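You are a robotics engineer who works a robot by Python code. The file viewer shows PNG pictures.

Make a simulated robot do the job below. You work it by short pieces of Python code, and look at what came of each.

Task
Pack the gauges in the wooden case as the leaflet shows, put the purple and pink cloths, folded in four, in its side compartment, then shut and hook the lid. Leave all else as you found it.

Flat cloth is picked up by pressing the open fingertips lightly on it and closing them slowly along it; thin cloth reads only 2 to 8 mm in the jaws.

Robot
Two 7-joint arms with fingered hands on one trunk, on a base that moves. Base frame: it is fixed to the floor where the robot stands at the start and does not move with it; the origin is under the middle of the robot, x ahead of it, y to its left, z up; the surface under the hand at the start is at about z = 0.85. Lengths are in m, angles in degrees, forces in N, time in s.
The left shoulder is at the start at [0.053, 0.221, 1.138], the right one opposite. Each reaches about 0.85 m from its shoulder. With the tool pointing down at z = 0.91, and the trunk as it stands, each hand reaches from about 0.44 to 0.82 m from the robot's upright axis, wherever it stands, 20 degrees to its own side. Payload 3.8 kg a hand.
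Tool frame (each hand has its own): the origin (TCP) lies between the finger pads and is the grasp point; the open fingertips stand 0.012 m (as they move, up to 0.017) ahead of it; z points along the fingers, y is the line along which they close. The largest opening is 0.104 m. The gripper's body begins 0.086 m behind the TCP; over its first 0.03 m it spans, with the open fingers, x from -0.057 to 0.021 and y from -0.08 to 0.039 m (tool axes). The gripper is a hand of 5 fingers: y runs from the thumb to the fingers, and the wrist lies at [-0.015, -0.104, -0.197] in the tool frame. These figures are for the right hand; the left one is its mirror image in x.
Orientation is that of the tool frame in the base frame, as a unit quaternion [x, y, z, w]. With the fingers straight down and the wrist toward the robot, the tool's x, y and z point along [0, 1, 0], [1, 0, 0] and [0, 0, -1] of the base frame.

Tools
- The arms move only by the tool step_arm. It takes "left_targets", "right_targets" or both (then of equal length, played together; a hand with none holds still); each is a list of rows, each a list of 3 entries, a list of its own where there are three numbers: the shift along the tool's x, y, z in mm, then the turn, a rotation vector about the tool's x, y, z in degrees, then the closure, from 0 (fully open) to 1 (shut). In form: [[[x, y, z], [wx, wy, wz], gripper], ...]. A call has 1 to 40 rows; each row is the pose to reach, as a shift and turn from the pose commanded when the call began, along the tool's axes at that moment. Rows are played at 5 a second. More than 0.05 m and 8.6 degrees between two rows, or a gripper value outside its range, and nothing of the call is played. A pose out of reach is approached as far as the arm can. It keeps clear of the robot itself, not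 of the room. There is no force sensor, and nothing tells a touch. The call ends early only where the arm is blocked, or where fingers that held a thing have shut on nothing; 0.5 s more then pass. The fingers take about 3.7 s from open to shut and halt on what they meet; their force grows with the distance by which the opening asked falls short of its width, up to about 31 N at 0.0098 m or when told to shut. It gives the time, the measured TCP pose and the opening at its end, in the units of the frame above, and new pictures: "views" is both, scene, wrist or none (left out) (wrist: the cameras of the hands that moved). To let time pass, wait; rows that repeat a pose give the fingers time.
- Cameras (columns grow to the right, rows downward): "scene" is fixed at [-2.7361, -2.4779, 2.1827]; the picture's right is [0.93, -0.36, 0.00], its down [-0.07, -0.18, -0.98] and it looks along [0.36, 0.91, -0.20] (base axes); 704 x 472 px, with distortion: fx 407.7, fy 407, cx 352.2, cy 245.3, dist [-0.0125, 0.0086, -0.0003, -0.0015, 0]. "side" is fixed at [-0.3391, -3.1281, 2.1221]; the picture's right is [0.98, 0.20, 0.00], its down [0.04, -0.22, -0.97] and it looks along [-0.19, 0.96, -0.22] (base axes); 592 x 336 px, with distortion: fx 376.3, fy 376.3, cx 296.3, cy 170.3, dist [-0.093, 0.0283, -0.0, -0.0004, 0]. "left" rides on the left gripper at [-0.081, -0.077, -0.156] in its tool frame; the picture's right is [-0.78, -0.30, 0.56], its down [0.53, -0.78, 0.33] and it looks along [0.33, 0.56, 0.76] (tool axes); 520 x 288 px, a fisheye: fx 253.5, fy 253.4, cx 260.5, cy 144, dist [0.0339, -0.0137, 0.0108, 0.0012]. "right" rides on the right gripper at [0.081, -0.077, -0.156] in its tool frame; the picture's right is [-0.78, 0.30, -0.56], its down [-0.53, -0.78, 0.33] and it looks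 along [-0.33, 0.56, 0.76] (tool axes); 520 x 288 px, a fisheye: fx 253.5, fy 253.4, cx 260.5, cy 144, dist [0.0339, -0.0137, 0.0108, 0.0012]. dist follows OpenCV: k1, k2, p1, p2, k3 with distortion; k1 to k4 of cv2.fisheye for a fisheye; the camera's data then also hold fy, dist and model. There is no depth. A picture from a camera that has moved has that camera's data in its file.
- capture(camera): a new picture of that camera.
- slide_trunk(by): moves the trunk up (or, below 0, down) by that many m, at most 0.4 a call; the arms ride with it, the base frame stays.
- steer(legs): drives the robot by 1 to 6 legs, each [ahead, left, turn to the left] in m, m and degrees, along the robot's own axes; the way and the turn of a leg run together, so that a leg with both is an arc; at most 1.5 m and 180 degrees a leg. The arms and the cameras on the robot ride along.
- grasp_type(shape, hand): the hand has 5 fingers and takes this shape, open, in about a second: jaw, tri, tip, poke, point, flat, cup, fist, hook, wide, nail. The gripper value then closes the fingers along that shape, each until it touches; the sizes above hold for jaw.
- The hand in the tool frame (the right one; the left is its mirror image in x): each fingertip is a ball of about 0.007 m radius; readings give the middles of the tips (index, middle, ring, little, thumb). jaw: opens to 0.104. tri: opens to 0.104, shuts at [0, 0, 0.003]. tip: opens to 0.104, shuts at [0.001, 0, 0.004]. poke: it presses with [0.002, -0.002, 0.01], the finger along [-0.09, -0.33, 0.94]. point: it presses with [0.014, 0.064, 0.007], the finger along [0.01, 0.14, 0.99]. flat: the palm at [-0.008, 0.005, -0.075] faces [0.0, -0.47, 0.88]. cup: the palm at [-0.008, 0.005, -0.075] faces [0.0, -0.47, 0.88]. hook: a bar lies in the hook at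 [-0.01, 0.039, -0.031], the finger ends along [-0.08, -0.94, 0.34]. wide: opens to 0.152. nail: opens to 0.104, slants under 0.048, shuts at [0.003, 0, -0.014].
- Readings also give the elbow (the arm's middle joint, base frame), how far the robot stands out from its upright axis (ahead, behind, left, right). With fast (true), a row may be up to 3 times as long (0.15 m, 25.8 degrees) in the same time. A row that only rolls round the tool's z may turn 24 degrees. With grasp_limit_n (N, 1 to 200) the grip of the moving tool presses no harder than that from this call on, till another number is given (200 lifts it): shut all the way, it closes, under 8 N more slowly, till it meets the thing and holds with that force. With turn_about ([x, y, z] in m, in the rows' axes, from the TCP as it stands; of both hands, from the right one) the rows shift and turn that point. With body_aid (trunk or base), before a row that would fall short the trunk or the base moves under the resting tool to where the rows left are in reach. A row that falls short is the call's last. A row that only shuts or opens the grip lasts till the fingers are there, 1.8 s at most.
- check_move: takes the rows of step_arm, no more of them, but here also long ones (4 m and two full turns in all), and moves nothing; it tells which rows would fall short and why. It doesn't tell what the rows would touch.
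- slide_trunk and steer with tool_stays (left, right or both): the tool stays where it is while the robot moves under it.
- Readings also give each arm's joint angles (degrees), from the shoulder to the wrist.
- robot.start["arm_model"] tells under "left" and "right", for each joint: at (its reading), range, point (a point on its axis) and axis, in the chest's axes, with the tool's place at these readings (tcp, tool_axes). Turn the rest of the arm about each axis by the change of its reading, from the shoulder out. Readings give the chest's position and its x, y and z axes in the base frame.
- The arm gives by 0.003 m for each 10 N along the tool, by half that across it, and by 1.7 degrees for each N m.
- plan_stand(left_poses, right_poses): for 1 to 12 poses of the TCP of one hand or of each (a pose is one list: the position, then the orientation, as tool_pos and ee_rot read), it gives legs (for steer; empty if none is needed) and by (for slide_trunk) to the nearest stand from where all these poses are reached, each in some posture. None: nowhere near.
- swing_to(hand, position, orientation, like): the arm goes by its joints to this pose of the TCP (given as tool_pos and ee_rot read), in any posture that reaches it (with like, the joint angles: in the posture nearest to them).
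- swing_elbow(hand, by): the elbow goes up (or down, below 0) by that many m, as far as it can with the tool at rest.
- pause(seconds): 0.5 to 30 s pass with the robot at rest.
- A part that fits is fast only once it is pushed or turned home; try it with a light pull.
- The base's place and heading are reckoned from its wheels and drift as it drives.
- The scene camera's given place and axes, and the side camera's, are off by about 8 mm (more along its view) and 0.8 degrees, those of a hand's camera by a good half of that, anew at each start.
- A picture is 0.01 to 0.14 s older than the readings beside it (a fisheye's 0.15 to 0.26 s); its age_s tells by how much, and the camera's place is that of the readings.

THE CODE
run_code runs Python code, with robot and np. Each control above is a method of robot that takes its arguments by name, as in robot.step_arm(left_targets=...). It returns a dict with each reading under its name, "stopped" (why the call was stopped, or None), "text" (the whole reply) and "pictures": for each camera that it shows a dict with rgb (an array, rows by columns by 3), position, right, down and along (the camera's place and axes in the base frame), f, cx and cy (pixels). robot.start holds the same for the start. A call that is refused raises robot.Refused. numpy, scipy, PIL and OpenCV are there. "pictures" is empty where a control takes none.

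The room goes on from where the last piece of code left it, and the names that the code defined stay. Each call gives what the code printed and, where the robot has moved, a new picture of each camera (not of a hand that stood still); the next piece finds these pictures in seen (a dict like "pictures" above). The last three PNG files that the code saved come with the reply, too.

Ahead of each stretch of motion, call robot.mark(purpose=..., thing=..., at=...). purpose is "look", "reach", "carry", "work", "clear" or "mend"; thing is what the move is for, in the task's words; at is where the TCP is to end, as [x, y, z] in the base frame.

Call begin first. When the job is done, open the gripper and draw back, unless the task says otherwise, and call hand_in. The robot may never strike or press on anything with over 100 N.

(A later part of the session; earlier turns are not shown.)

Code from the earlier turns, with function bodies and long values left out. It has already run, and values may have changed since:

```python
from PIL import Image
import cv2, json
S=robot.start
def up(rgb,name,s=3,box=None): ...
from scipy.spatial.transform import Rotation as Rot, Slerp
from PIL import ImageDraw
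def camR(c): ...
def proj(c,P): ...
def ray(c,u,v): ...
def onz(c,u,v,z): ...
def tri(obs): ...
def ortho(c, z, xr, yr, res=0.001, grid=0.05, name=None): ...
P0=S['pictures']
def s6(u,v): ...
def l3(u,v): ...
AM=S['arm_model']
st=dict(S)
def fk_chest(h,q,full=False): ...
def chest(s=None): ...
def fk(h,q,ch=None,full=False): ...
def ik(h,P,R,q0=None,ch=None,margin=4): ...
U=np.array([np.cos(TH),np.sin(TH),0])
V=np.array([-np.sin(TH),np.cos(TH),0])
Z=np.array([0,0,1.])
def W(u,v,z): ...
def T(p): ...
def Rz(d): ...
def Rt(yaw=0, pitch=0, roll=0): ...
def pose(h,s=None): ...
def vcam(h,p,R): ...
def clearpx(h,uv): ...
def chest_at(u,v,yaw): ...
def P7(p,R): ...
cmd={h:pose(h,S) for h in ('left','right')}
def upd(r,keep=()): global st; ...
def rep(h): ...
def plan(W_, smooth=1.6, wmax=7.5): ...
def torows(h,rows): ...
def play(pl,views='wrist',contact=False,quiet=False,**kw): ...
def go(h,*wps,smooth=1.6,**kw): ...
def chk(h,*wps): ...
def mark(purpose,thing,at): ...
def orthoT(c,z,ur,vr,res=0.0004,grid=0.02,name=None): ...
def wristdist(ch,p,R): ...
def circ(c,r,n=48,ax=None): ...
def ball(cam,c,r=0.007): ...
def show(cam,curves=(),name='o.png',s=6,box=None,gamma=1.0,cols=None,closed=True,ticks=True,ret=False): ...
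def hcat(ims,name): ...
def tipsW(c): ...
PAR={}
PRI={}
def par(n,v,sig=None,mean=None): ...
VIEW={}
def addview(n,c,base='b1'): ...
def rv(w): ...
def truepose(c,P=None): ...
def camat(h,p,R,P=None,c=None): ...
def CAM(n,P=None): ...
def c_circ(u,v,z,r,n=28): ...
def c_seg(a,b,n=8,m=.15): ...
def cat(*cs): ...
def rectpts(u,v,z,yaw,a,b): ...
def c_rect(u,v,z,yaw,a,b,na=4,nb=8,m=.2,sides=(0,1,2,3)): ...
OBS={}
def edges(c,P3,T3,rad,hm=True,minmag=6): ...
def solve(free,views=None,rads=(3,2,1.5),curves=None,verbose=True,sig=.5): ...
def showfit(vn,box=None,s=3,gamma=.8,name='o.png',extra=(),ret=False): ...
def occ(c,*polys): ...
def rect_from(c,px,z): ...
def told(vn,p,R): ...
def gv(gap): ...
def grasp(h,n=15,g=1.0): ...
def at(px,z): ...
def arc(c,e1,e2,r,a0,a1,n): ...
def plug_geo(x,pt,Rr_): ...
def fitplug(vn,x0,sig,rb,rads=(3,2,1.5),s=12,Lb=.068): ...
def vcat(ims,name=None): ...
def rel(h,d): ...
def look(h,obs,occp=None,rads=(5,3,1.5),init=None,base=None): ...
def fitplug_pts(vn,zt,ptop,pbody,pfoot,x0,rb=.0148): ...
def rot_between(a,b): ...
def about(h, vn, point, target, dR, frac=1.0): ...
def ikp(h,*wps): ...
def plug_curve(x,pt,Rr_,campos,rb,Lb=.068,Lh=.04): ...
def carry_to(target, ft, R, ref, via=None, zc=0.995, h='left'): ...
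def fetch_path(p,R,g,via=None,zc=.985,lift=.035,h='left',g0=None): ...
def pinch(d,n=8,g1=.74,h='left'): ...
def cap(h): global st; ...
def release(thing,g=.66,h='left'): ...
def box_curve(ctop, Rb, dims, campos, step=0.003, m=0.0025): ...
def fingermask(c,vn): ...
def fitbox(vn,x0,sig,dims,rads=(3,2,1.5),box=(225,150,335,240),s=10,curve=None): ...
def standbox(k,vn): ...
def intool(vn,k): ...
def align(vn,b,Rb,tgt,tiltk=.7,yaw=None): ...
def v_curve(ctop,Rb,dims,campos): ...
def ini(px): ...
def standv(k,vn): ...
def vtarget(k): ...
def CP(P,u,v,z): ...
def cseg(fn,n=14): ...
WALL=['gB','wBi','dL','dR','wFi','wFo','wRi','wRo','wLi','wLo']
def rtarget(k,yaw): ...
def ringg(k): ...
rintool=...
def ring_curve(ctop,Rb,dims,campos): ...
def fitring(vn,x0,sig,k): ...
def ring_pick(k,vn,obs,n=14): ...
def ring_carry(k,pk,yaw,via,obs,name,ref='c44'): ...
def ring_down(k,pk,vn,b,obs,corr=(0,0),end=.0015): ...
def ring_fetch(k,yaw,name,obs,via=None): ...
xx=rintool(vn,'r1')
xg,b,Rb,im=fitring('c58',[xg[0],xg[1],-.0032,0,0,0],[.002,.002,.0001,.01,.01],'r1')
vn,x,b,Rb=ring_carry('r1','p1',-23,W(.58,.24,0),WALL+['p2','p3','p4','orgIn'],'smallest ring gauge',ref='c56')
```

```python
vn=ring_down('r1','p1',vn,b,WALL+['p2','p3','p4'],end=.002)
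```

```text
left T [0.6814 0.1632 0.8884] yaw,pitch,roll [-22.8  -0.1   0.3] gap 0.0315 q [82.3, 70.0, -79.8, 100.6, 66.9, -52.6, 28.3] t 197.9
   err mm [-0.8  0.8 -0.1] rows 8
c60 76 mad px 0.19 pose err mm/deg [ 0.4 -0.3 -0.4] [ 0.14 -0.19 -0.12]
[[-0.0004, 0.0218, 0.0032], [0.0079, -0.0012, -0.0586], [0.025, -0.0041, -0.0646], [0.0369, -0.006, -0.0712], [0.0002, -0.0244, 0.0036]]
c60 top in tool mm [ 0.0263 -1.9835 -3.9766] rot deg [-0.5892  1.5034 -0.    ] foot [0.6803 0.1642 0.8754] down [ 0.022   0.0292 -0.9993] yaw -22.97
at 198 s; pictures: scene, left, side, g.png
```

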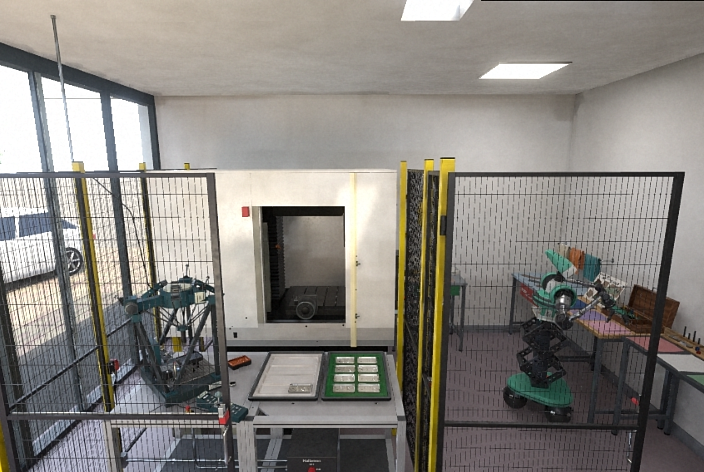

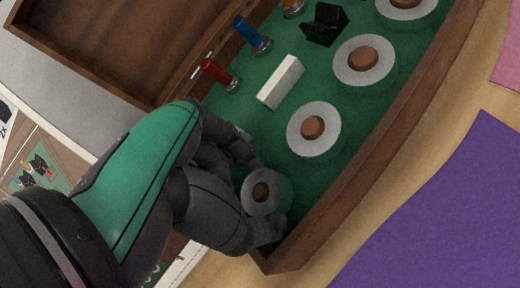

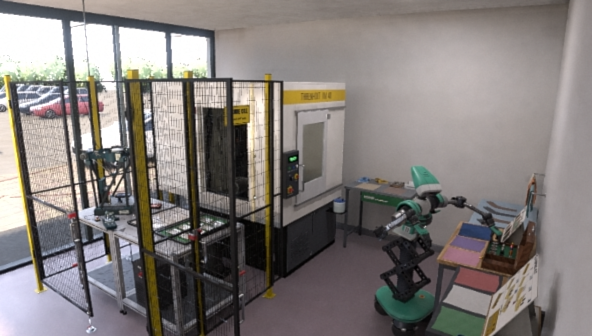

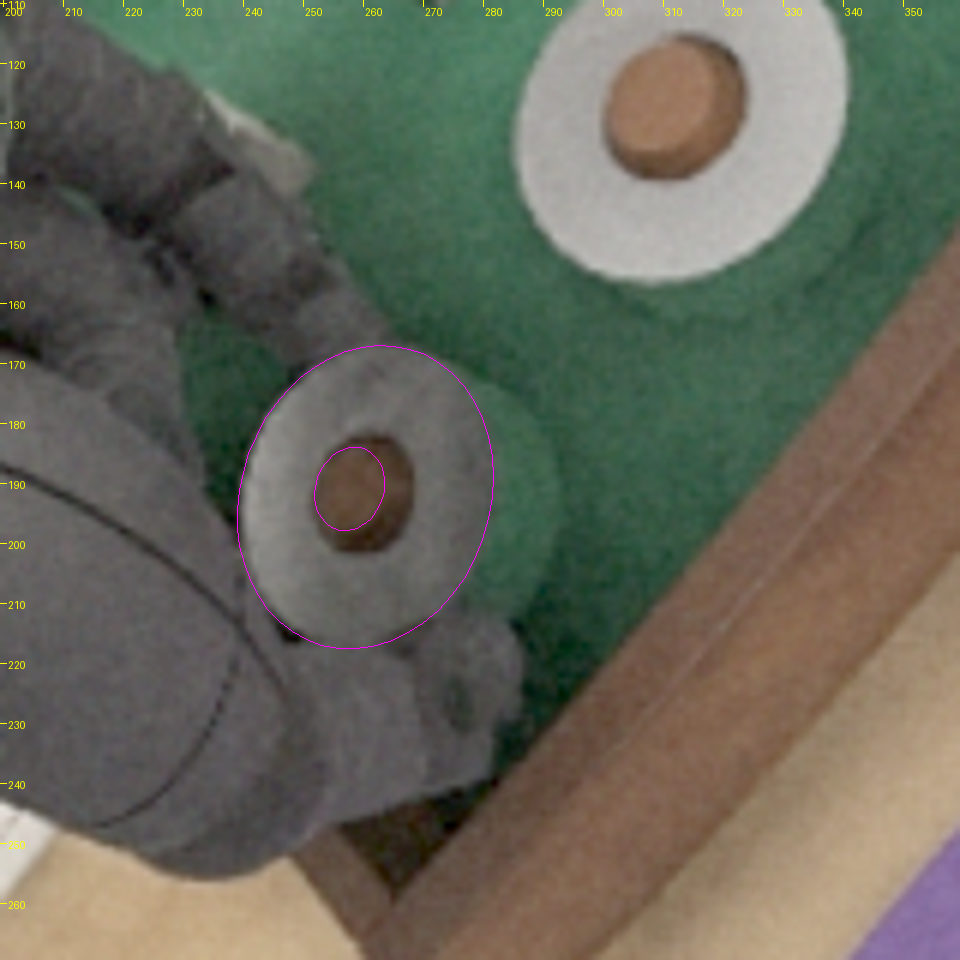

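```python
release('smallest ring gauge',gv(2*PAR['r1'][2]+.008))
cR0=dict(P0['right']);cR0.update(hand='right',pose=pose('right',S),tips=S['right_fingertips']);addview('R0',cR0,'b0')
OBS['R0']=WALL+['k2','p4'];solve(['vR0','mright'],['R0'],rads=(6,4,2));print(PAR['mright'])
for nm,obs in dict(purFL=[('c32',387.3,155.5),('c36',321.5,87.8),('c45',252.5,39.3),('c57',202,66)],purFR=[('c7',*l3(1521,614)),('c47',383.5,271.5),('c51',397.8,187.3),('c55',418,126.5),('c59',476.5,121)],pinkFL=[('c47',385,238),('c51',397.5,155.8),('c55',417.5,99),('c59',485.3,95)],purNL=[('c45',488,12),('c57',370.5,127.7),('c41',513.5,200),('c3',*l3(1507,802))],caseFL=[('c32',430.5,94),('c36',357,38.3),('c57',214.5,32)]).items():
    p,e=tri([(CAM(v),a,b_) for v,a,b_ in obs]);print(nm,T(p),e)
def mosaic(vs,z,ur,vr,res=.0005,name=None,grid=.02):
    us=np.arange(ur[1],ur[0],-res);vs_=np.arange(vr[1],vr[0],-res);A_,B_=np.meshgrid(us,vs_,indexing='ij');Pw=A_[...,None]*U+B_[...,None]*V+z*Z
    out=np.zeros(A_.shape+(3,),np.uint8);bw=np.zeros(A_.shape)
    for v in vs:
        c=CAM(v);uv=proj(c,Pw).astype(np.float32);im=cv2.remap(c['rgb'],uv[...,0],uv[...,1],cv2.INTER_CUBIC)
        w=(clearpx(c['hand'],uv)>1)/np.linalg.norm(Pw-c['position'],axis=-1);m=w>bw;out[m]=im[m];bw=np.maximum(w,bw)
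    im=Image.fromarray(out);d=ImageDraw.Draw(im,'RGBA')
    for x in np.arange(np.ceil(ur[0]/grid)*grid,ur[1],grid):
        r=(ur[1]-x)/res; d.line([(0,r),(im.width,r)],fill=(255,255,0,50)); d.text((2,r),f'{x:.2f}',fill=(255,255,0,255))
    for y in np.arange(np.ceil(vr[0]/grid)*grid,vr[1],grid):
        r=(vr[1]-y)/res; d.line([(r,0),(r,im.height)],fill=(255,255,0,50)); d.text((r+2,2),f'{y:.2f}',fill=(255,255,0,255))
    if name: im.save(name)
    return im
mosaic(['R0','L','c47','c51','c55','c57','c36'],.849,(.29,.72),(-.32,.34),name='o.png')
```

```text
R0 76 mad px 0.28 pose err mm/deg [-1.2 -1.1  1. ] [-0.03  0.02  0.07]
[-0.0021 -0.0061 -0.004   0.0034 -0.001   0.0056]
purFL [0.6073 0.2555 0.8486] [array([ 0.1, -0.8]), array([0.1, 0.8]), array([0.3, 0.1]), array([-0.4, -0.3])]
purFR [0.5901 0.0084 0.8458] [array([-0.3, -0. ]), array([0. , 0.1]), array([ 0.3, -0.2]), array([-0.,  0.]), array([ 0.2, -0.2])]
pinkFL [ 0.5941 -0.0193  0.8452] [array([-0.1,  0.2]), array([ 0.1, -0.3]), array([0.5, 0.1]), array([-0.4, -0.1])]
purNL [0.3559 0.2746 0.8492] [array([-0.2,  0.2]), array([-0.5,  0. ]), array([1.5, 0.3]), array([-0.4, -0.1])]
caseFL [0.6333 0.1959 0.8471] [array([ 0.6, -0.7]), array([1.4, 0.4]), array([-1. ,  0.7])]
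at 199 s; pictures: scene, left, side, o.png
```

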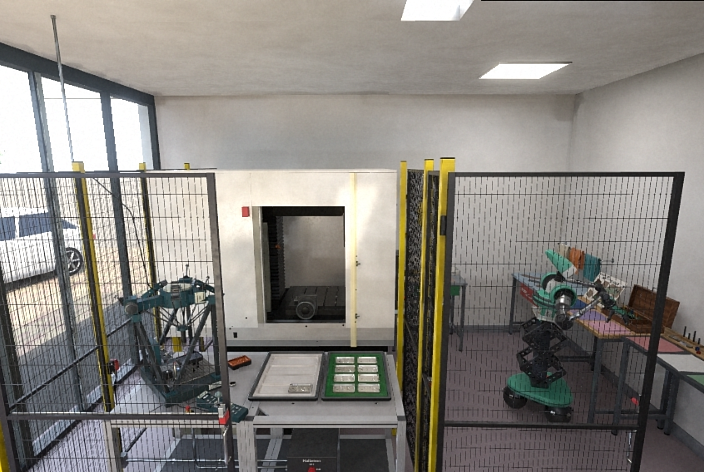

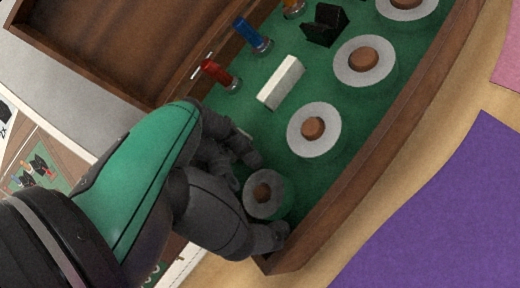

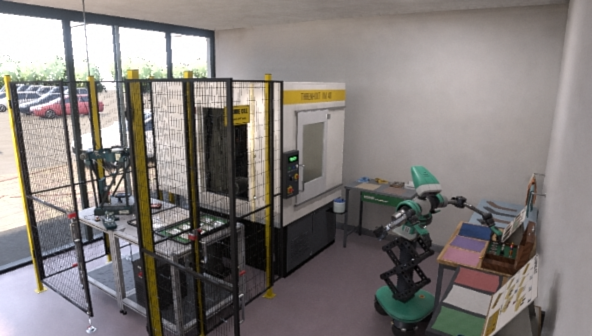

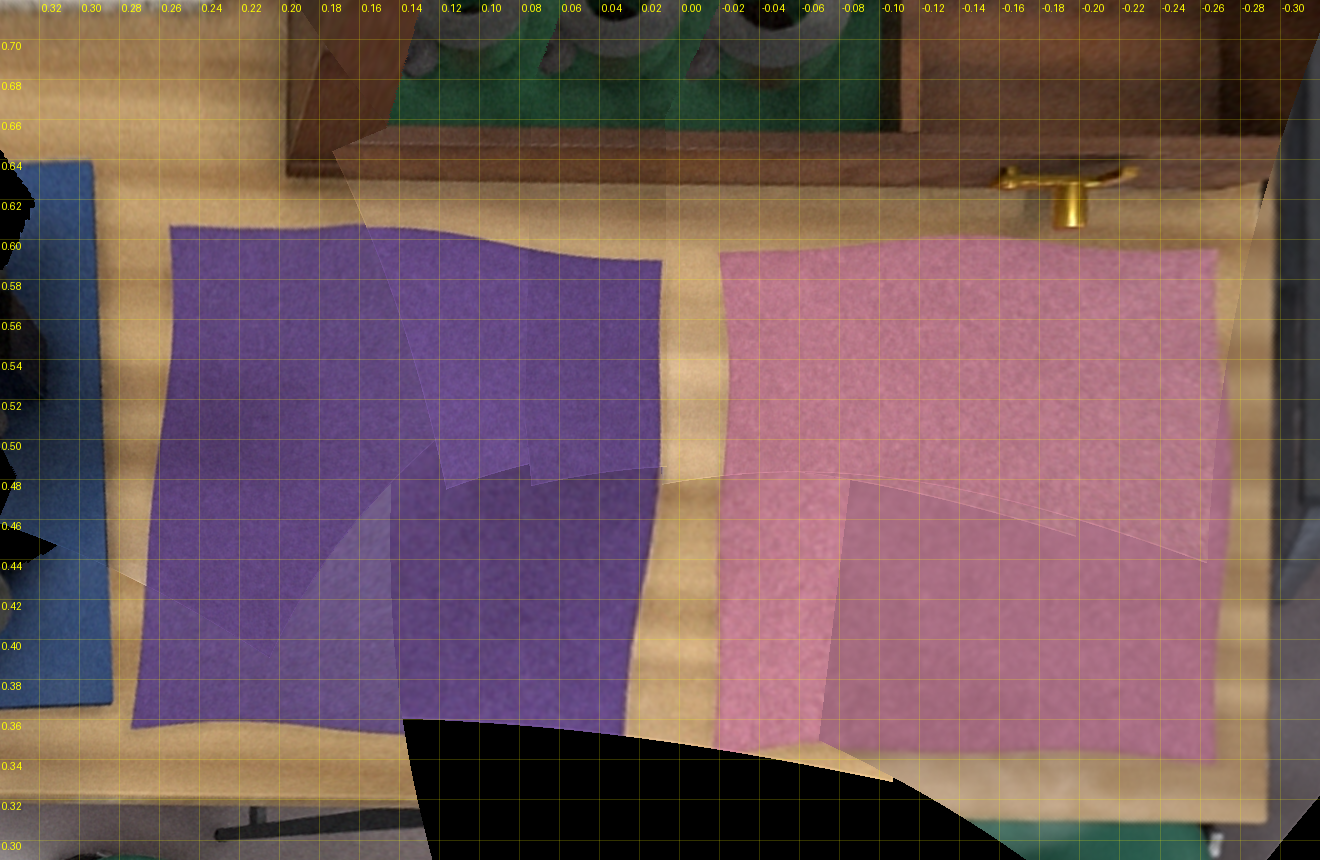

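```python
import inspect
rep('left'); rep('right')
print({k:(v if k!='text' and k!='pictures' else None) for k,v in st.items()})
```

```text
left T [0.6817 0.1629 0.8886] yaw,pitch,roll [-22.8  -0.1   0.3] gap 0.0473 q [82.4, 69.9, -79.8, 100.5, 66.9, -52.7, 28.2] t 199.4
right T [ 0.2566 -0.5545  1.0598] yaw,pitch,roll [-14.7  -0.    0.2] gap 0.1037 q [-21.9, 60.5, 71.1, 121.3, 81.3, -96.7, 3.1] t 199.4
{'stopped': None, 'text': None, 't': 199.4, 'left_tool_pos': [0.6948, -0.0922, 0.8886], 'left_ee_rot': [0.92, 0.392, 0.002, -0.002], 'left_finger_gap': 0.0473, 'left_shape': 'tip', 'left_fingertips': [[-0.0001, 0.0317, 0.0045], [0.0091, -0.0033, -0.0472], [0.0254, -0.0074, -0.0561], [0.0369, -0.0079, -0.0624], [0.0001, -0.0324, 0.0034]], 'left_joint angles': [82.4, 69.9, -79.8, 100.5, 66.9, -52.7, 28.2], 'left_elbow': [0.47, 0.2769, 1.112], 'right_tool_pos': [0.0409, -0.6096, 1.0598], 'right_ee_rot': [0.89, 0.456, 0.001, -0.001], 'right_finger_gap': 0.1037, 'right_shape': 'jaw', 'right_fingertips': [[0.006, 0.058, 0.0034], [-0.0107, 0.0586, 0.0041], [-0.028, 0.0589, -0.0002], [-0.0433, 0.0572, -0.0193], [0.0006, -0.059, 0.0023]], 'right_joint angles': [-21.9, 60.5, 71.1, 121.3, 81.3, -96.7, 3.1], 'right_elbow': [-0.2419, -0.4111, 1.0342], 'trunk travel left (down, up)': [-0.22, 0.237], 'robot x, y, heading': [0.0431, -0.0127, -35.9], 'stands out': [0.63, 0.36, 0.55, 0.55], 'chest position': [0.0536, -0.0214, 1.1474], 'chest axes': [[0.8033, -0.5773, -0.1466], [0.5836, 0.8121, 0.0], [0.119, -0.0856, 0.9892]], 'pictures': None, 'arm_model': {'left': {'at': [112.85, 19.55, -78.05, 99.71, 70.0, -97.17, 76.64], 'range': [[-66.0, 170.0], [-23.0, 147.0], [-147.0, 147.0], [2.0, 144.0], [-164.0, 164.0], [-115.0, 115.0], [-172.0, 172.0]], 'point': [[0.0397, 0.1522, 0.0002], [0.0397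, 0.2212, 0.0002], [0.1158, 0.2506, 0.0323], [0.2998, 0.2917, 0.1165], [0.3338, 0.1956, 0.1552], [0.3497, -0.0197, 0.2114], [0.3887, -0.0198, 0.1726]], 'axis': [[0.0, -1.0, 0.0001], [-0.3886, 0.0001, 0.9214], [-0.8683, -0.3347, -0.3661], [0.444, -0.1953, -0.8745], [-0.0716, 0.9651, -0.2518], [-0.6874, -0.2307, -0.6886], [-0.7081, 0.0024, 0.7061]], 'slides': [False, False, False, False, False, False, False], 'tcp': [0.4808, -0.0352, 0.0308], 'tool_axes': [[0.0019, 1.0, -0.0015], [0.9901, -0.0017, 0.1406], [0.1406, -0.0017, -0.9901]]}, 'right': {'at': [-21.34, 60.86, 71.54, 121.09, 81.66, -97.31, 3.26], 'range': [[-66.0, 170.0], [-23.0, 147.0], [-147.0, 147.0], [2.0, 144.0], [-164.0, 164.0], [-115.0, 115.0], [-172.0, 172.0]], 'point': [[0.0397, -0.1519, 0.0002], [0.0397, -0.221, 0.0003], [0.0242, -0.2975, -0.0395], [0.0056, -0.4897, -0.1128], [0.0734, -0.5131, -0.0306], [0.2077, -0.5007, 0.147], [0.247, -0.5006, 0.1085]], 'axis': [[0.0, -1.0, 0.0001], [-0.9315, 0.0001, 0.3638], [-0.1772, -0.8735, -0.4535], [-0.783, -0.1541, 0.6026], [0.6021, 0.0555, 0.7965], [0.0409, -0.9984, 0.0386], [0.7143, 0.0022, -0.6998]], 'slides': [False, False, False, False, False, False, False], 'tcp': [0.3404, -0.4852, -0.0324], 'tool_axes': [[-0.0011, 1.0, 0.002], [0.9888, 0.0008, 0.1493], [0.1493, 0.0021, -0.9888]]}}, "left joints allow a turn about the tool's z of": [120.0, -170.0], 'taken': ''}
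at 199 s; pictures: none, as the robot has not moved
```

```python
sc=robot.capture(camera='scene')['pictures']['scene']; sd=robot.capture(camera='side')['pictures']['side']
from PIL import Image
Image.fromarray(sc['rgb']).resize((1408,944),Image.LANCZOS).save('sc.png')
Image.fromarray(sd['rgb']).resize((1184,672),Image.LANCZOS).save('sd.png')
print(list(VIEW.keys()))
```

```text
['L', 'c1', 'c2', 'c3', 'c4', 'c5', 'c6', 'c7', 'c8', 'c9', 'c10', 'c11', 'c12', 'c13', 'c14', 'c15', 'c16', 'c17', 'c18', 'c19', 'c20', 'c21', 'c22', 'c23', 'c24', 'c25', 'c26', 'c27', 'c28', 'c29', 'c30', 'c31', 'c32', 'c33', 'c34', 'c35', 'c36', 'c37', 'c38', 'c39', 'c40', 'c41', 'c42', 'c43', 'c44', 'c45', 'c46', 'c47', 'c48', 'c49', 'c50', 'c51', 'c52', 'c53', 'c54', 'c55', 'c56', 'c57', 'c58', 'c59', 'c60', 'R0']
at 199 s; pictures: sc.png, sd.png
```

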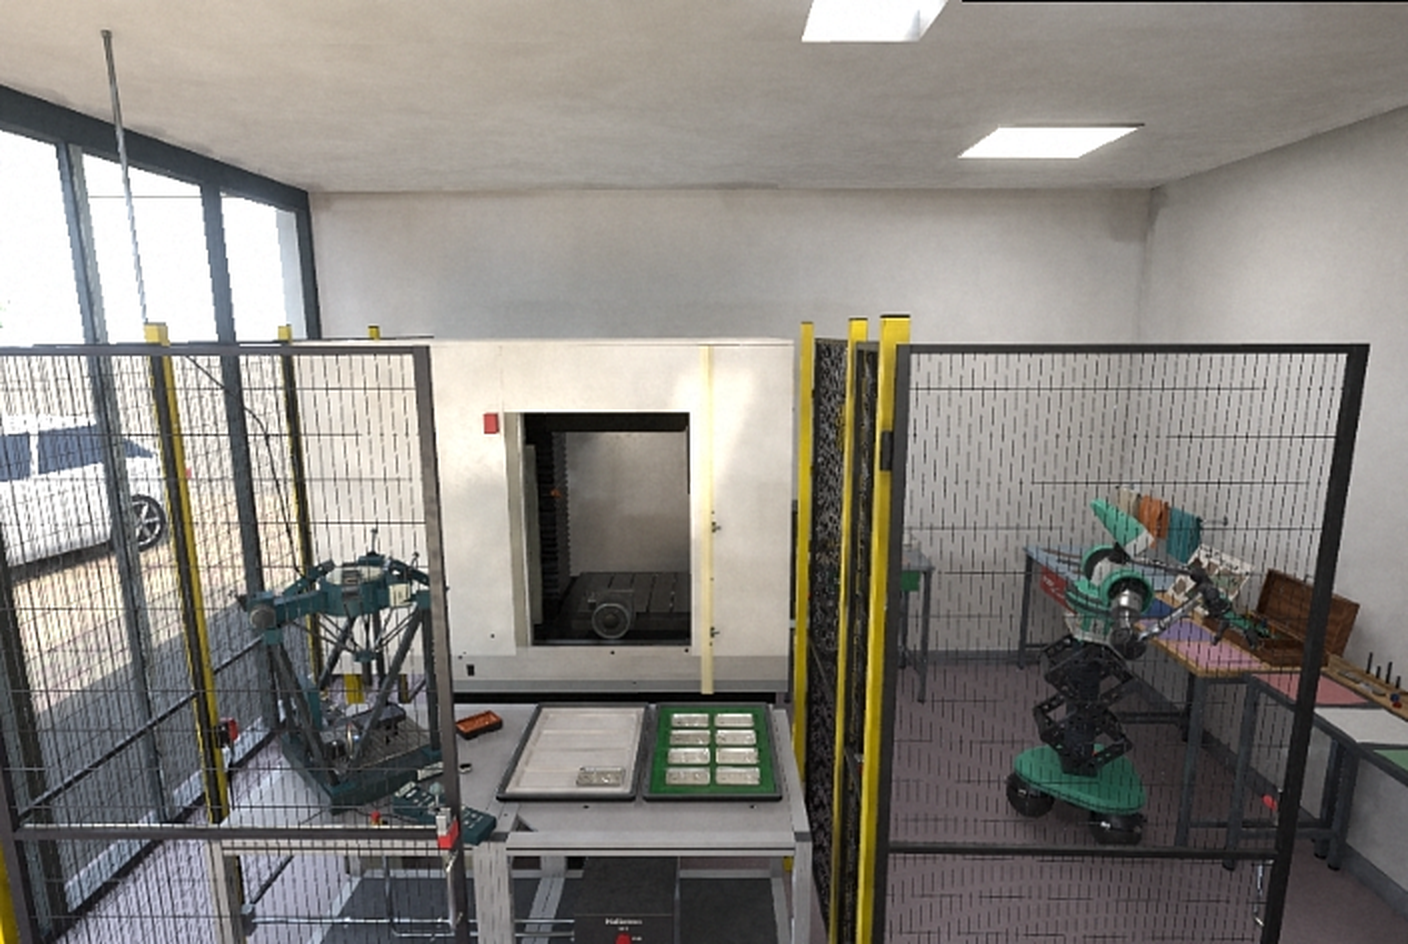

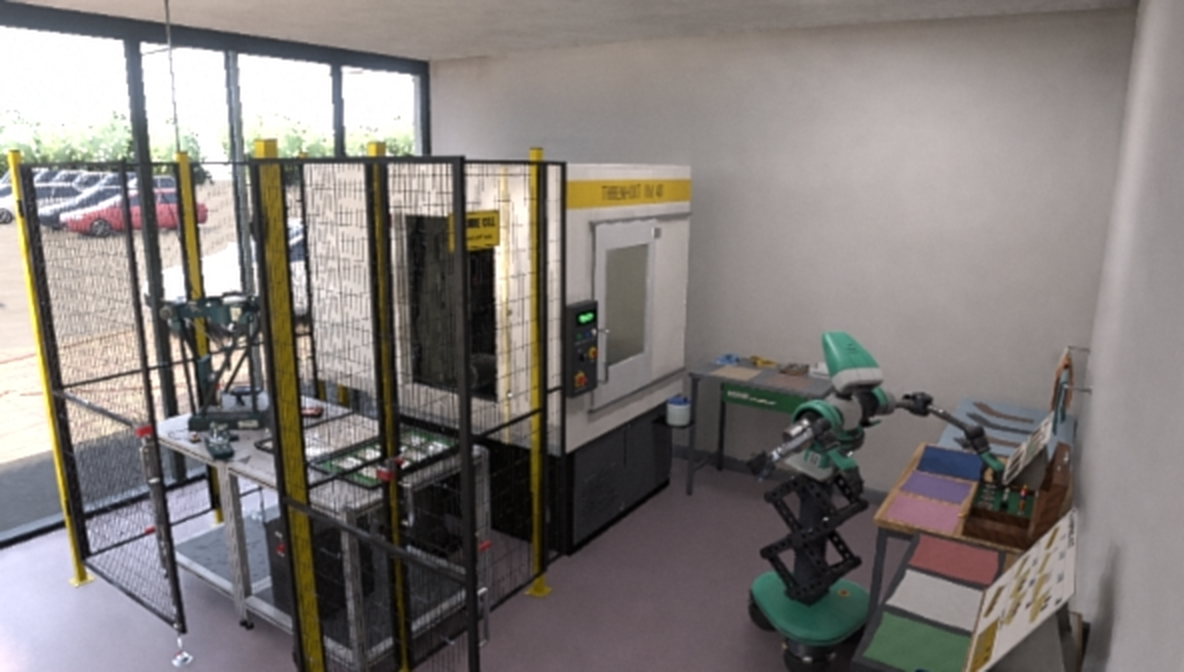

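```python
def rgbof(vn):
    v=VIEW[vn]
    return v['rgb'] if 'rgb' in v else v['cam']['rgb']
print(type(VIEW['c47']), list(VIEW['c47'].keys()))
ims=[rgbof(v) for v in ('c47','c51','R0','L')]
big=np.vstack([np.hstack(ims[:2]),np.hstack(ims[2:])])
Image.fromarray(big).resize((1872,1037),Image.LANCZOS).save('a.png')
for v in ('c47','c48','c51','R0','L','c38'):
    print(v, T(CAM(v)['position']).round(3))
print(robot.start.keys())
print(robot.start.get('text','')[:1500])
```

```text
<class 'dict'> ['position', 'right', 'down', 'along', 'f', 'cx', 'cy', 'fy', 'dist', 'model', 'age_s', 'rgb', 'hand', 'pose', 'q', 'tips', 'base', 'keys', 'name', 'bs', 'sm', 'occ']
c47 [ 0.567 -0.023  1.069]
c48 [ 0.568 -0.02   1.044]
c51 [0.567 0.048 1.067]
R0 [ 0.389 -0.285  1.221]
L [0.429 0.043 1.259]
c38 [ 0.662 -0.139  1.063]
dict_keys(['stopped', 'text', 't', 'left_tool_pos', 'left_ee_rot', 'left_finger_gap', 'left_shape', 'left_fingertips', 'left_joint angles', 'left_elbow', 'right_tool_pos', 'right_ee_rot', 'right_finger_gap', 'right_shape', 'right_fingertips', 'right_joint angles', 'right_elbow', 'trunk travel left (down, up)', 'robot x, y, heading', 'stands out', 'chest position', 'chest axes', 'pictures', 'arm_model'])
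t: 0.0
left_tool_pos: [0.4944, -0.0354, 1.1008]
left_ee_rot: [0.708, 0.707, -0.004, -0.003]
left_finger_gap: 0.1037
left_shape: jaw
left_fingertips: [[-0.0062, 0.0581, 0.0028], [0.0108, 0.0593, 0.0041], [0.0278, 0.0602, -0.0005], [0.0438, 0.0566, -0.0187], [-0.0003, -0.0587, 0.0019]]
left_joint angles: [112.9, 19.6, -78.0, 99.7, 70.0, -97.2, 76.6]
left_elbow: [0.3279, 0.2918, 1.2131]
right_tool_pos: [0.3457, -0.4854, 1.0597]
right_ee_rot: [0.706, 0.708, 0.0, -0.001]
right_finger_gap: 0.1037
right_shape: jaw
right_fingertips: [[0.006, 0.058, 0.0034], [-0.0107, 0.0586, 0.0041], [-0.028, 0.0589, -0.0002], [-0.0433, 0.0572, -0.0193], [0.0006, -0.059, 0.0023]]
right_joint angles: [-21.3, 60.9, 71.5, 121.1, 81.7, -97.3, 3.3]
right_elbow: [0.003, -0.49, 1.0311]
trunk travel left (down, up): [-0.217, 0.24]
robot x, y, heading: [-0.0034, 0.0035, 0.0]
stands out: [0.57, 0.32, 0.35, 0.55]
chest position: [0.0139, -0.0002, 1.1434]
chest axes: [[0.9885, 0.0001, -0.1512], [-0.0001, 1.0, 0.0001], [0.1512, -0.0001, 0.9885]]
at 199 s; pictures: a.png
```

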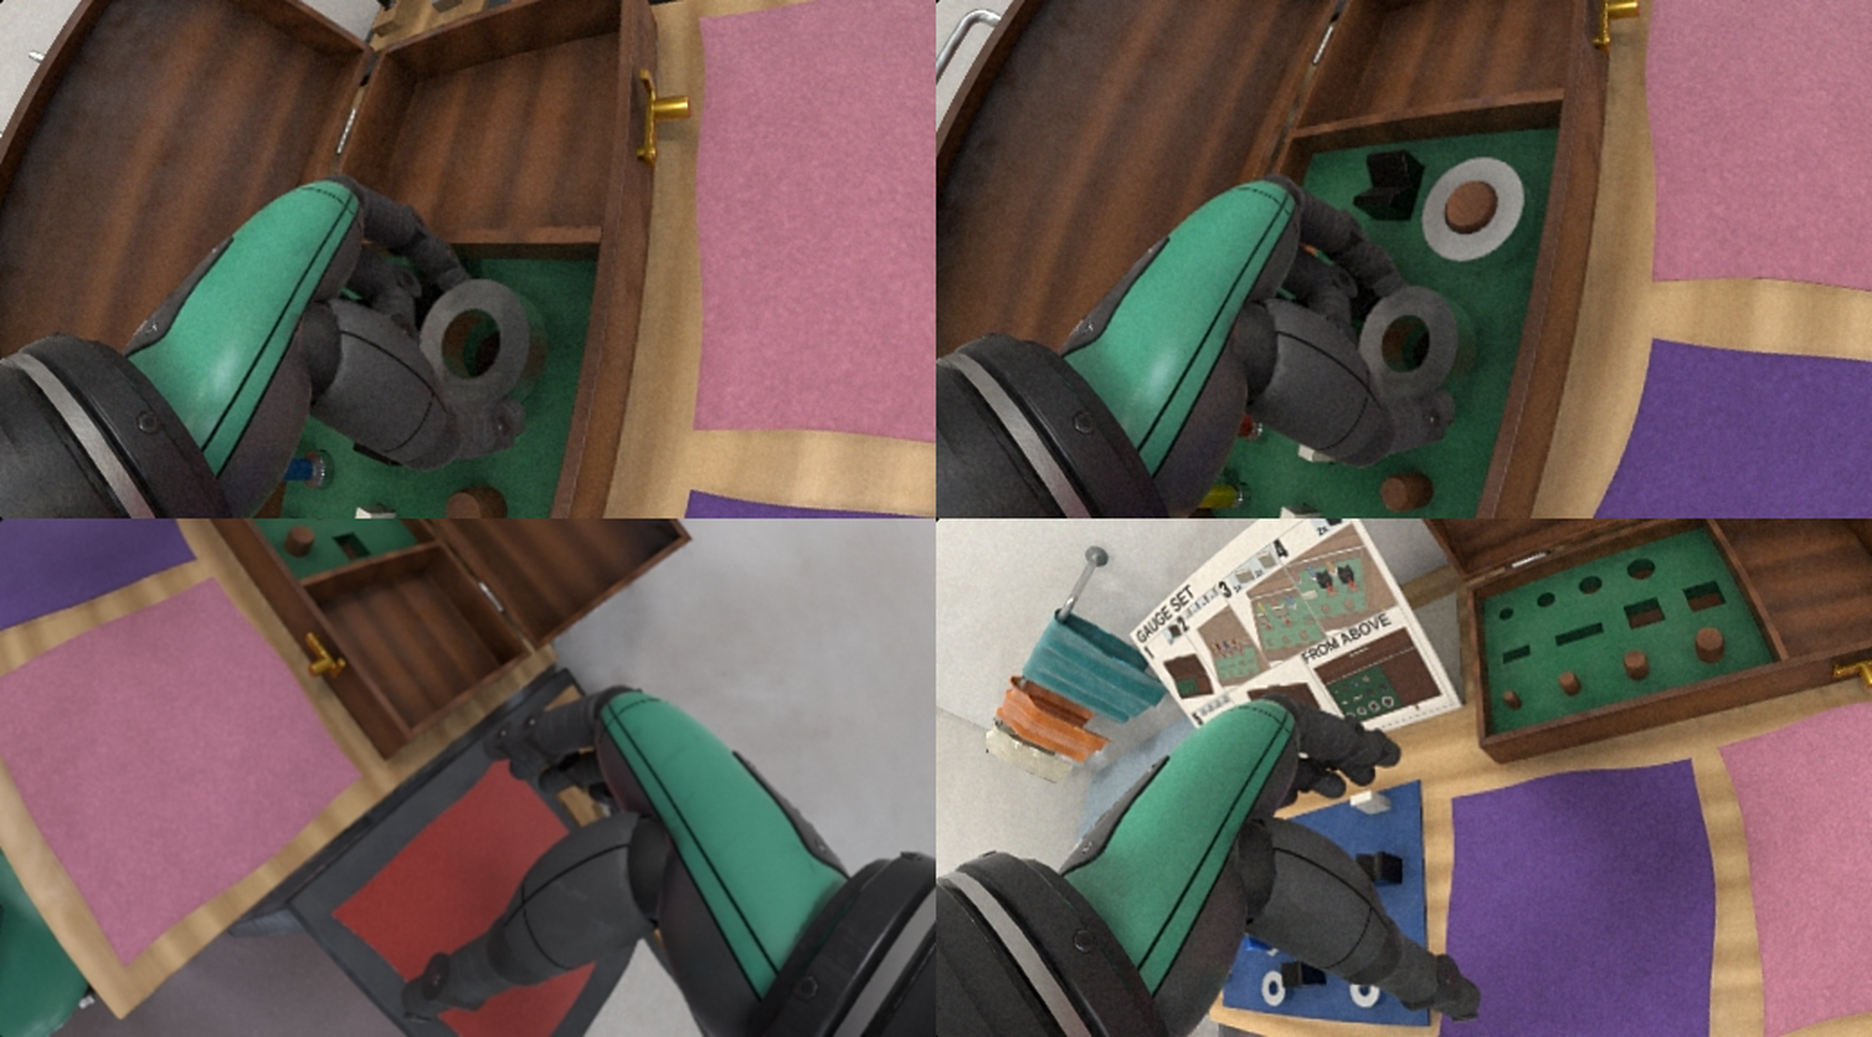

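```python
def stand(u,v,yaw,dz=0):
    p,R=chest_at(u,v,yaw); return (p+np.array([0,0,dz]),R)
seedL=[[82,70,-80,101,67,-53,28],[112,20,-78,100,70,-97,76],[40,60,-70,110,70,-70,20]]
seedR=[[82,70,80,101,-67,-53,-28],[-21,60,71,121,81,-97,3],[40,60,70,110,-70,-70,-20]]
print(AM['left']['range'],AM['right']['range'])
import itertools
def bestik(h,p,R,ch,seeds):
    b=None
    for s in seeds:
        q,e,ea=ik(h,p,R,s,ch,margin=5)
        if b is None or e+ea<b[1]-0.05: b=(q,e+ea)
    return b
# mirror check of the joint conventions
ch=stand(0.045,0.003,0)
for h,sd_,sg in (('left',seedL,1),('right',seedR,-1)):
    for s in sd_:
        q,e,ea=ik(h,W(0.55,0.2*sg,0.86),Rt(-10*sg),s,ch); print(h,q.round(),round(e,1),round(ea,1))
```

```text
[[-66.0, 170.0], [-23.0, 147.0], [-147.0, 147.0], [2.0, 144.0], [-164.0, 164.0], [-115.0, 115.0], [-172.0, 172.0]] [[-66.0, 170.0], [-23.0, 147.0], [-147.0, 147.0], [2.0, 144.0], [-164.0, 164.0], [-115.0, 115.0], [-172.0, 172.0]]
left [ 78.  67. -81. 121.  49. -60.  53.] 0.0 0.0
left [ 91.  67. -96. 121.  50. -56.  56.] 0.0 0.0
left [ 53.  63. -53. 121.  45. -67.  45.] 0.0 0.0
right [ 130.  -19.  143.  108.  -69.  -64. -105.] 55.9 17.1
right [-53. 121.  44. 121.  53. -44.  70.] 0.0 0.0
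right [ 21. -13.   8. 121.  -3. -97. -21.] 0.0 0.0
at 199 s; pictures: none, as the robot has not moved
```

```python
ch=stand(0.045,0.003,0)
for s in seedL:
    q,e,ea=ik('right',W(0.55,-0.2,0.86),Rt(10),s,ch); print('right',q.round(),round(e,1),round(ea,1), T(fk('right',q,ch,True)[2][3]).round(3))
# follow the right arm from its present posture to the purple cloth
def follow(h,wps,ch,q0,p0=None,R0=None,n=8,margin=3,verbose=True):
    q=np.array(q0,float);p,R=fk(h,q,ch);out=[]
    for P,RR in wps:
        sl=Slerp([0,1],Rot.from_matrix([R,RR]));worst=0
        for t in np.linspace(0,1,n+1)[1:]:
            q,e,ea=ik(h,p+(P-p)*t,sl(t).as_matrix(),q,ch,margin=margin);worst=max(worst,e+ea)
        p,R=P,RR;out.append((worst,q.copy()))
        if verbose: print('  ',h,T(P).round(3),'worst',round(worst,1),'q',q.round(),'elbow',T(fk(h,q,ch,True)[2][3]).round(2))
    return out
qR=st['right_joint angles'];qL=st['left_joint angles']
for (u,v,yaw,dz) in [(0.045,0.003,0,0),(0.045,0.003,0,0.08),(0.0,0.0,0,0),(-0.02,0,0,0)]:
    ch=stand(u,v,yaw,dz);print((u,v,yaw,dz))
    follow('right',[(W(0.47,0.04,0.92),Rt(10)),(W(0.47,0.04,0.858),Rt(10)),(W(0.42,0.04,0.99),Rt(10)),(W(0.57,0.04,0.865),Rt(10)),(W(0.52,0.14,0.86),Rt(90)),(W(0.52,0.14,1.05),Rt(90)),(W(0.81,-0.18,1.0),Rt(0,15)),(W(0.67,-0.18,0.88),Rt(0,20)),(W(0.467,-0.245,0.858),Rt(10)),(W(0.42,-0.245,0.99),Rt(10)),(W(0.52,-0.143,0.86),Rt(90))],ch,qR,n=5)
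```

```text
right [ 78.  67. -81. 121.  49. -60.  53.] 0.0 0.0 [ 0.234 -0.479  1.092]
right [ 91.  67. -96. 121.  50. -57.  56.] 0.0 0.0 [ 0.24  -0.48   1.115]
right [ 53.  63. -53. 121.  45. -68.  45.] 0.0 0.0 [ 0.222 -0.47   1.038]
(0.045, 0.003, 0, 0)
   right [0.47 0.04 0.92] worst 15.0 q [102.  25. -96. 122.  53. -83.  91.] elbow [ 0.38 -0.32  1.15]
   right [0.47  0.04  0.858] worst 0.0 q [  96.   24. -103.  120.   44.  -80.   94.] elbow [ 0.38 -0.32  1.12]
   right [0.42 0.04 0.99] worst 0.0 q [108.  25. -87. 129.  64. -93.  94.] elbow [ 0.38 -0.32  1.18]
   right [0.57  0.04  0.865] worst 0.0 q [ 96.  22. -99. 101.  49. -70.  79.] elbow [ 0.38 -0.31  1.12]
   right [0.52 0.14 0.86] worst 0.0 q [ 87.  13. -89.  81.  96. -53. -28.] elbow [ 0.39 -0.26  1.08]
   right [0.52 0.14 1.05] worst 0.0 q [104.  11. -78.  79. 106. -69. -22.] elbow [ 0.39 -0.25  1.17]
   right [ 0.81 -0.18  1.  ] worst 0.0 q [101.  31. -89.  64.  57. -51.  44.] elbow [ 0.37 -0.35  1.15]
   right [ 0.67 -0.18  0.88] worst 0.0 q [ 86.  54. -93. 107.  22. -55.  79.] elbow [ 0.29 -0.44  1.09]
   right [ 0.467 -0.245  0.858] worst 0.0 q [ 88.  87. -97. 137.  47. -53.  54.] elbow [ 0.15 -0.51  1.13]
   right [ 0.42  -0.245  0.99 ] worst 20.2 q [ 139.   92. -116.  141.   80.  -73.   40.] elbow [ 0.12 -0.51  1.14]
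   right [ 0.52  -0.143  0.86 ] worst 3.1 q [ 105.   56. -111.  101.  124.  -51.  -62.] elbow [ 0.29 -0.45  1.15]
(0.045, 0.003, 0, 0.08)
   right [0.47 0.04 0.92] worst 17.7 q [  93.   24. -103.  119.   40.  -80.   94.] elbow [ 0.38 -0.32  1.18]
   right [0.47  0.04  0.858] worst 0.0 q [  87.   22. -108.  114.   32.  -75.   96.] elbow [ 0.37 -0.31  1.15]
   right [0.42 0.04 0.99] worst 0.0 q [ 98.  24. -95. 130.  49. -90.  97.] elbow [ 0.38 -0.32  1.21]
   right [0.57  0.04  0.865] worst 0.0 q [  88.   20. -104.   96.   40.  -64.   83.] elbow [ 0.38 -0.29  1.16]
   right [0.52 0.14 0.86] worst 0.0 q [ 83.  10. -96.  75.  97. -44. -34.] elbow [ 0.38 -0.25  1.14]
   right [0.52 0.14 1.05] worst 0.0 q [100.  13. -87.  83. 105. -59. -24.] elbow [ 0.39 -0.26  1.23]
   right [ 0.81 -0.18  1.  ] worst 0.0 q [ 95.  31. -94.  63.  52. -43.  51.] elbow [ 0.37 -0.35  1.2 ]
   right [ 0.67 -0.18  0.88] worst 0.0 q [ 78.  50. -96. 100.  11. -50.  87.] elbow [ 0.3  -0.43  1.14]
   right [ 0.467 -0.245  0.858] worst 0.0 q [  80.   81. -103.  130.   30.  -46.   64.] elbow [ 0.17 -0.51  1.19]
   right [ 0.42  -0.245  0.99 ] worst 24.0 q [ 120.   93. -116.  141.   66.  -61.   43.] elbow [ 0.12 -0.51  1.21]
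   right [ 0.52  -0.143  0.86 ] worst 0.1 q [  91.   53. -107.   95.  120.  -46.  -66.] elbow [ 0.3  -0.44  1.18]
(0.0, 0.0, 0, 0)
   right [0.47 0.04 0.92] worst 46.3 q [-63. 144.  69. 123.  56. -58.  89.] elbow [ 0.3  -0.37  1.21]
   right [0.47  0.04  0.858] worst 63.6 q [-63. 144.  59. 124.  48. -50.  96.] elbow [ 0.3  -0.38  1.2 ]
   right [0.42 0.04 0.99] worst 53.6 q [-63. 144.  83. 129.  66. -72.  88.] elbow [ 0.3  -0.37  1.21]
   right [0.57  0.04  0.865] worst 87.9 q [-63. 144.  59. 111.  51. -40.  87.] elbow [ 0.3  -0.38  1.2 ]
   right [0.52 0.14 0.86] worst 139.2 q [-63. 144.  59. 110. 118. -16. -36.] elbow [ 0.3  -0.38  1.2 ]
   right [0.52 0.14 1.05] worst 125.6 q [-63. 144.  81. 104. 120. -36. -28.] elbow [ 0.3  -0.37  1.21]
   right [ 0.81 -0.18  1.  ] worst 64.8 q [-63. 144.  62.  72.  64. -30.  60.] elbow [ 0.3  -0.38  1.2 ]
   right [ 0.67 -0.18  0.88] worst 42.1 q [-63. 142.  47.  95.  29. -40. 101.] elbow [ 0.29 -0.39  1.2 ]
   right [ 0.467 -0.245  0.858] worst 0.0 q [-41. 110.  30. 128.  51. -42.  64.] elbow [ 0.16 -0.49  1.19]
   right [ 0.42  -0.245  0.99 ] worst 0.0 q [-19.  93.  38. 139.  74. -67.  46.] elbow [ 0.09 -0.52  1.16]
   right [ 0.52  -0.143  0.86 ] worst 0.0 q [-63. 137.  51.  89. 146. -48. -76.] elbow [ 0.28 -0.41  1.19]
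(-0.02, 0, 0, 0)
   right [0.47 0.04 0.92] worst 49.7 q [-63. 144.  68. 120.  57. -56.  87.] elbow [ 0.28 -0.37  1.21]
   right [0.47  0.04  0.858] worst 67.4 q [-63. 144.  59. 121.  48. -48.  94.] elbow [ 0.28 -0.38  1.2 ]
   right [0.42 0.04 0.99] worst 56.9 q [-63. 144.  82. 126.  65. -70.  86.] elbow [ 0.28 -0.37  1.21]
   right [0.57  0.04  0.865] worst 95.6 q [-63. 144.  58. 109.  52. -38.  85.] elbow [ 0.28 -0.38  1.2 ]
   right [0.52 0.14 0.86] worst 147.1 q [-63. 144.  59. 108. 121. -15. -39.] elbow [ 0.28 -0.38  1.2 ]
   right [0.52 0.14 1.05] worst 133.5 q [-63. 144.  80. 102. 121. -35. -31.] elbow [ 0.28 -0.37  1.21]
   right [ 0.81 -0.18  1.  ] worst 77.1 q [-63. 144.  61.  71.  63. -27.  60.] elbow [ 0.28 -0.38  1.2 ]
   right [ 0.67 -0.18  0.88] worst 57.8 q [-63. 144.  46.  91.  31. -37. 101.] elbow [ 0.28 -0.38  1.2 ]
   right [ 0.467 -0.245  0.858] worst 0.0 q [-41. 115.  29. 124.  53. -39.  66.] elbow [ 0.16 -0.48  1.21]
   right [ 0.42  -0.245  0.99 ] worst 0.0 q [-16. 100.  33. 135.  76. -62.  47.] elbow [ 0.09 -0.51  1.19]
   right [ 0.52  -0.143  0.86 ] worst 0.0 q [-63. 141.  48.  83. 151. -49. -80.] elbow [ 0.27 -0.39  1.19]
at 199 s; pictures: none, as the robot has not moved
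```

```python
import cv2
def cover(vn,pts):
    c=CAM(vn);uv=proj(c,np.array(pts));ok=(uv[:,0]>5)&(uv[:,0]<515)&(uv[:,1]>5)&(uv[:,1]<283)
    return ok
pts=[W(0.356,0.274,0.848),W(0.348,0.028,0.848),W(0.344,-0.018,0.848),W(0.339,-0.267,0.848),W(0.48,0.265,0.848),W(0.47,0.01,0.848),W(0.47,-0.02,0.848),W(0.47,-0.267,0.848)]
for vn in VIEW:
    o=cover(vn,pts)
    if o[:4].any() or o.sum()>=3: print(vn,o.astype(int),T(CAM(vn)['position']).round(2))
```

```text
L [0 0 0 0 1 1 1 0] [0.43 0.04 1.26]
c2 [1 0 0 0 0 0 0 0] [0.45 0.41 1.22]
c3 [1 0 0 0 0 0 0 0] [0.45 0.42 1.22]
c45 [1 0 0 0 1 0 0 0] [0.42 0.45 1.02]
c46 [1 0 0 0 1 0 0 0] [0.42 0.46 1.02]
c57 [1 0 0 0 1 0 0 0] [0.29 0.33 1.02]
c58 [1 0 0 0 1 0 0 0] [0.29 0.33 1.02]
R0 [0 0 0 1 0 1 1 1] [ 0.39 -0.29  1.22]
at 199 s; pictures: none, as the robot has not moved
```

```python
a=mosaic(['L','R0','c57','c45','c47','c51','c60'],0.848,(0.30,0.66),(-0.31,0.31),res=0.0004,name='m.png')
print(a.size)
```

```text
(1550, 901)
at 199 s; pictures: m.png
```

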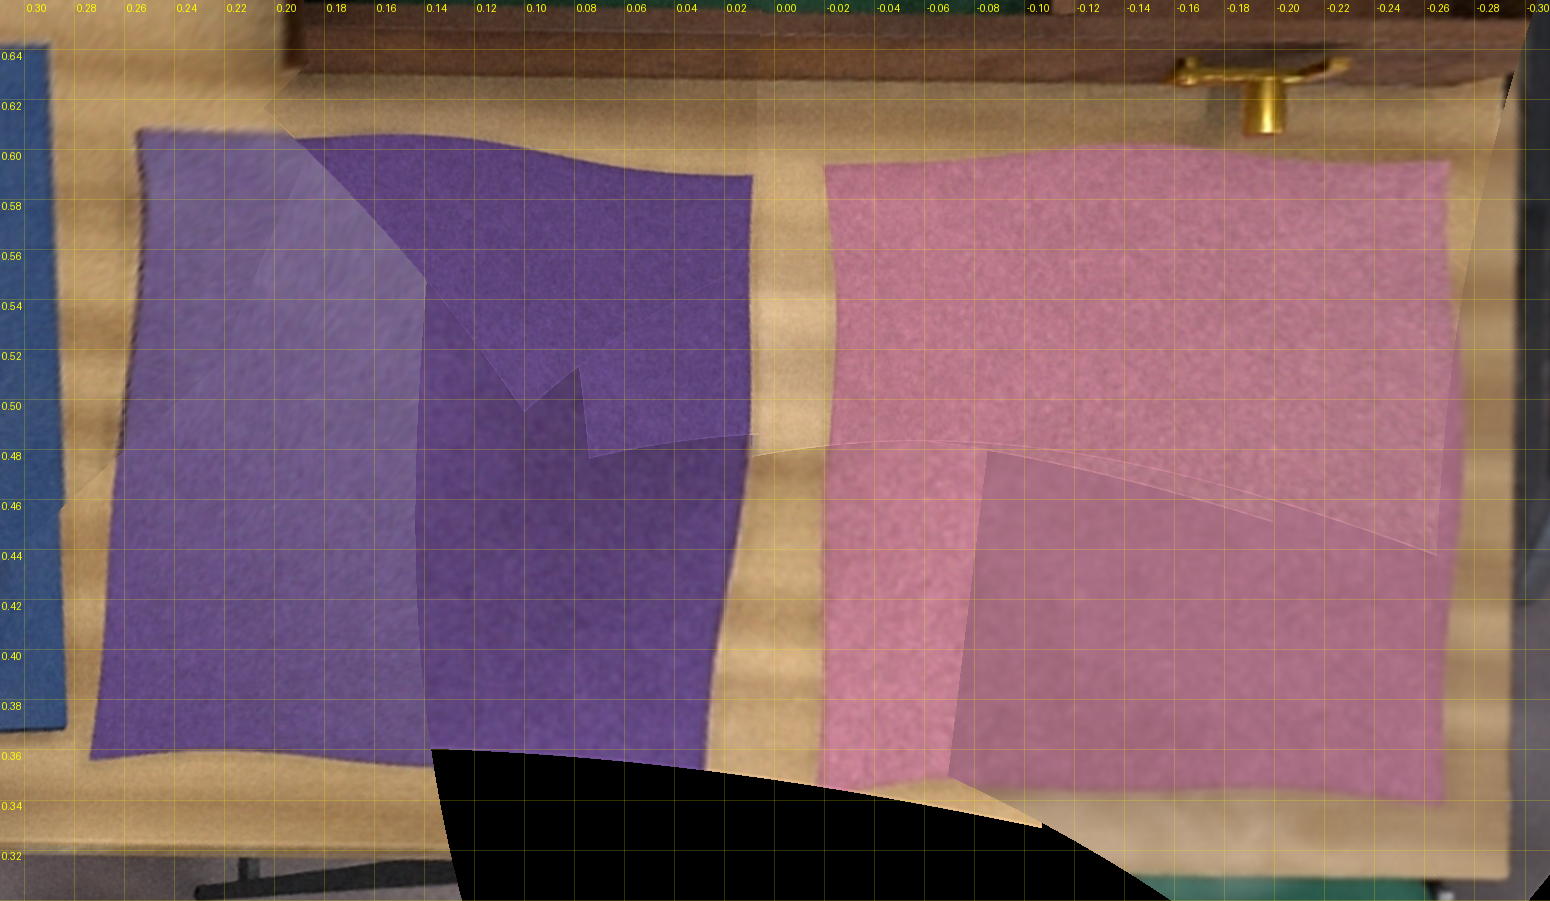

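```python
for (u,v,yaw,dz) in [(0.0,0.0,0,0)]:
    ch=stand(u,v,yaw,dz);print((u,v,yaw,dz))
    follow('left',[(W(0.48,0.235,1.0),Rt(-12)),(W(0.48,0.235,0.858),Rt(-12)),(W(0.42,0.235,0.99),Rt(-12)),(W(0.57,0.235,0.865),Rt(-12)),(W(0.469,-0.045,0.858),Rt(-10)),(W(0.42,-0.045,0.99),Rt(-10)),(W(0.57,-0.045,0.865),Rt(-10))],ch,[90,67,-85,121,60,-65,45],n=5)
    follow('right',[(W(0.47,0.04,1.0),Rt(10)),(W(0.47,0.04,0.858),Rt(10)),(W(0.42,0.04,0.99),Rt(10)),(W(0.57,0.04,0.865),Rt(10)),(W(0.52,0.14,0.86),Rt(90)),(W(0.52,0.14,1.05),Rt(90)),(W(0.81,-0.18,1.0),Rt(0,15)),(W(0.67,-0.18,0.88),Rt(0,20)),(W(0.467,-0.245,0.858),Rt(10)),(W(0.42,-0.245,0.99),Rt(10)),(W(0.52,-0.143,0.86),Rt(90))],ch,[102,25,-90,118,60,-83,88],n=5)
p=cmd['left'][0]
wps=[(p+Z*0.055,None,None,0.03),(W(0.569,0.105,1.02),Rt(-27),None,0.04)]
ikp('left',*wps)
mark('clear','smallest ring gauge',W(0.569,0.105,1.02))
r=go('left',*wps,contact=False,views=None)
```

```text
(0.0, 0.0, 0, 0)
   left [0.48  0.235 1.   ] worst 0.0 q [ 97.  78. -78. 126.  74. -70.  39.] elbow [0.15 0.5  1.14]
   left [0.48  0.235 0.858] worst 0.0 q [ 83.  77. -89. 125.  52. -53.  48.] elbow [0.15 0.5  1.11]
   left [0.42  0.235 0.99 ] worst 0.0 q [ 96.  88. -77. 139.  74. -69.  43.] elbow [0.1  0.51 1.14]
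   left [0.57  0.235 0.865] worst 0.0 q [ 85.  64. -86. 105.  60. -52.  38.] elbow [0.21 0.47 1.1 ]
   left [ 0.469 -0.045  0.858] worst 0.0 q [ 83.  25. -89. 112.  38. -82.  80.] elbow [0.32 0.31 1.06]
   left [ 0.42  -0.045  0.99 ] worst 0.0 q [ 93.  24. -77. 122.  54. -98.  81.] elbow [0.33 0.31 1.12]
   left [ 0.57  -0.045  0.865] worst 0.0 q [ 85.  20. -86.  91.  44. -72.  66.] elbow [0.33 0.29 1.07]
   right [0.47 0.04 1.  ] worst 0.0 q [107.  25. -88. 113.  63. -85.  79.] elbow [ 0.33 -0.32  1.18]
   right [0.47  0.04  0.858] worst 0.0 q [  95.   24. -100.  112.   45.  -76.   87.] elbow [ 0.33 -0.31  1.11]
   right [0.42 0.04 0.99] worst 0.0 q [106.  25. -88. 122.  62. -89.  87.] elbow [ 0.33 -0.32  1.18]
   right [0.57  0.04  0.865] worst 0.0 q [ 95.  19. -98.  90.  51. -66.  72.] elbow [ 0.34 -0.29  1.11]
   right [0.52 0.14 0.86] worst 0.0 q [ 85.   7. -84.  67.  97. -58. -37.] elbow [ 0.34 -0.23  1.07]
   right [0.52 0.14 1.05] worst 0.0 q [102.   5. -75.  65. 105. -73. -31.] elbow [ 0.35 -0.22  1.16]
   right [ 0.81 -0.18  1.  ] worst 0.0 q [100.  18. -87.  40.  64. -46.  31.] elbow [ 0.34 -0.29  1.15]
   right [ 0.67 -0.18  0.88] worst 0.0 q [ 86.  47. -91.  95.  26. -51.  74.] elbow [ 0.27 -0.42  1.09]
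   right [ 0.467 -0.245  0.858] worst 0.0 q [ 89.  79. -95. 128.  50. -53.  52.] elbow [ 0.14 -0.51  1.12]
   right [ 0.42  -0.245  0.99 ] worst 0.0 q [102.  88. -83. 139.  73. -70.  45.] elbow [ 0.1  -0.52  1.14]
   right [ 0.52  -0.143  0.86 ] worst 0.0 q [ 85.  50. -84.  89. 113. -64. -60.] elbow [ 0.26 -0.43  1.09]
rows 8 worst 0.0 q [ 94.  75. -72. 125.  75. -73.  39.]
left T [0.5687 0.1048 1.0203] yaw,pitch,roll [-26.7  -0.1   0.3] gap 0.0473 q [95.8, 75.0, -73.0, 124.9, 74.6, -73.4, 39.5] t 201.4
   err mm [-0.3 -0.2  0.3] rows 8
at 201 s; pictures: scene, left, side
```

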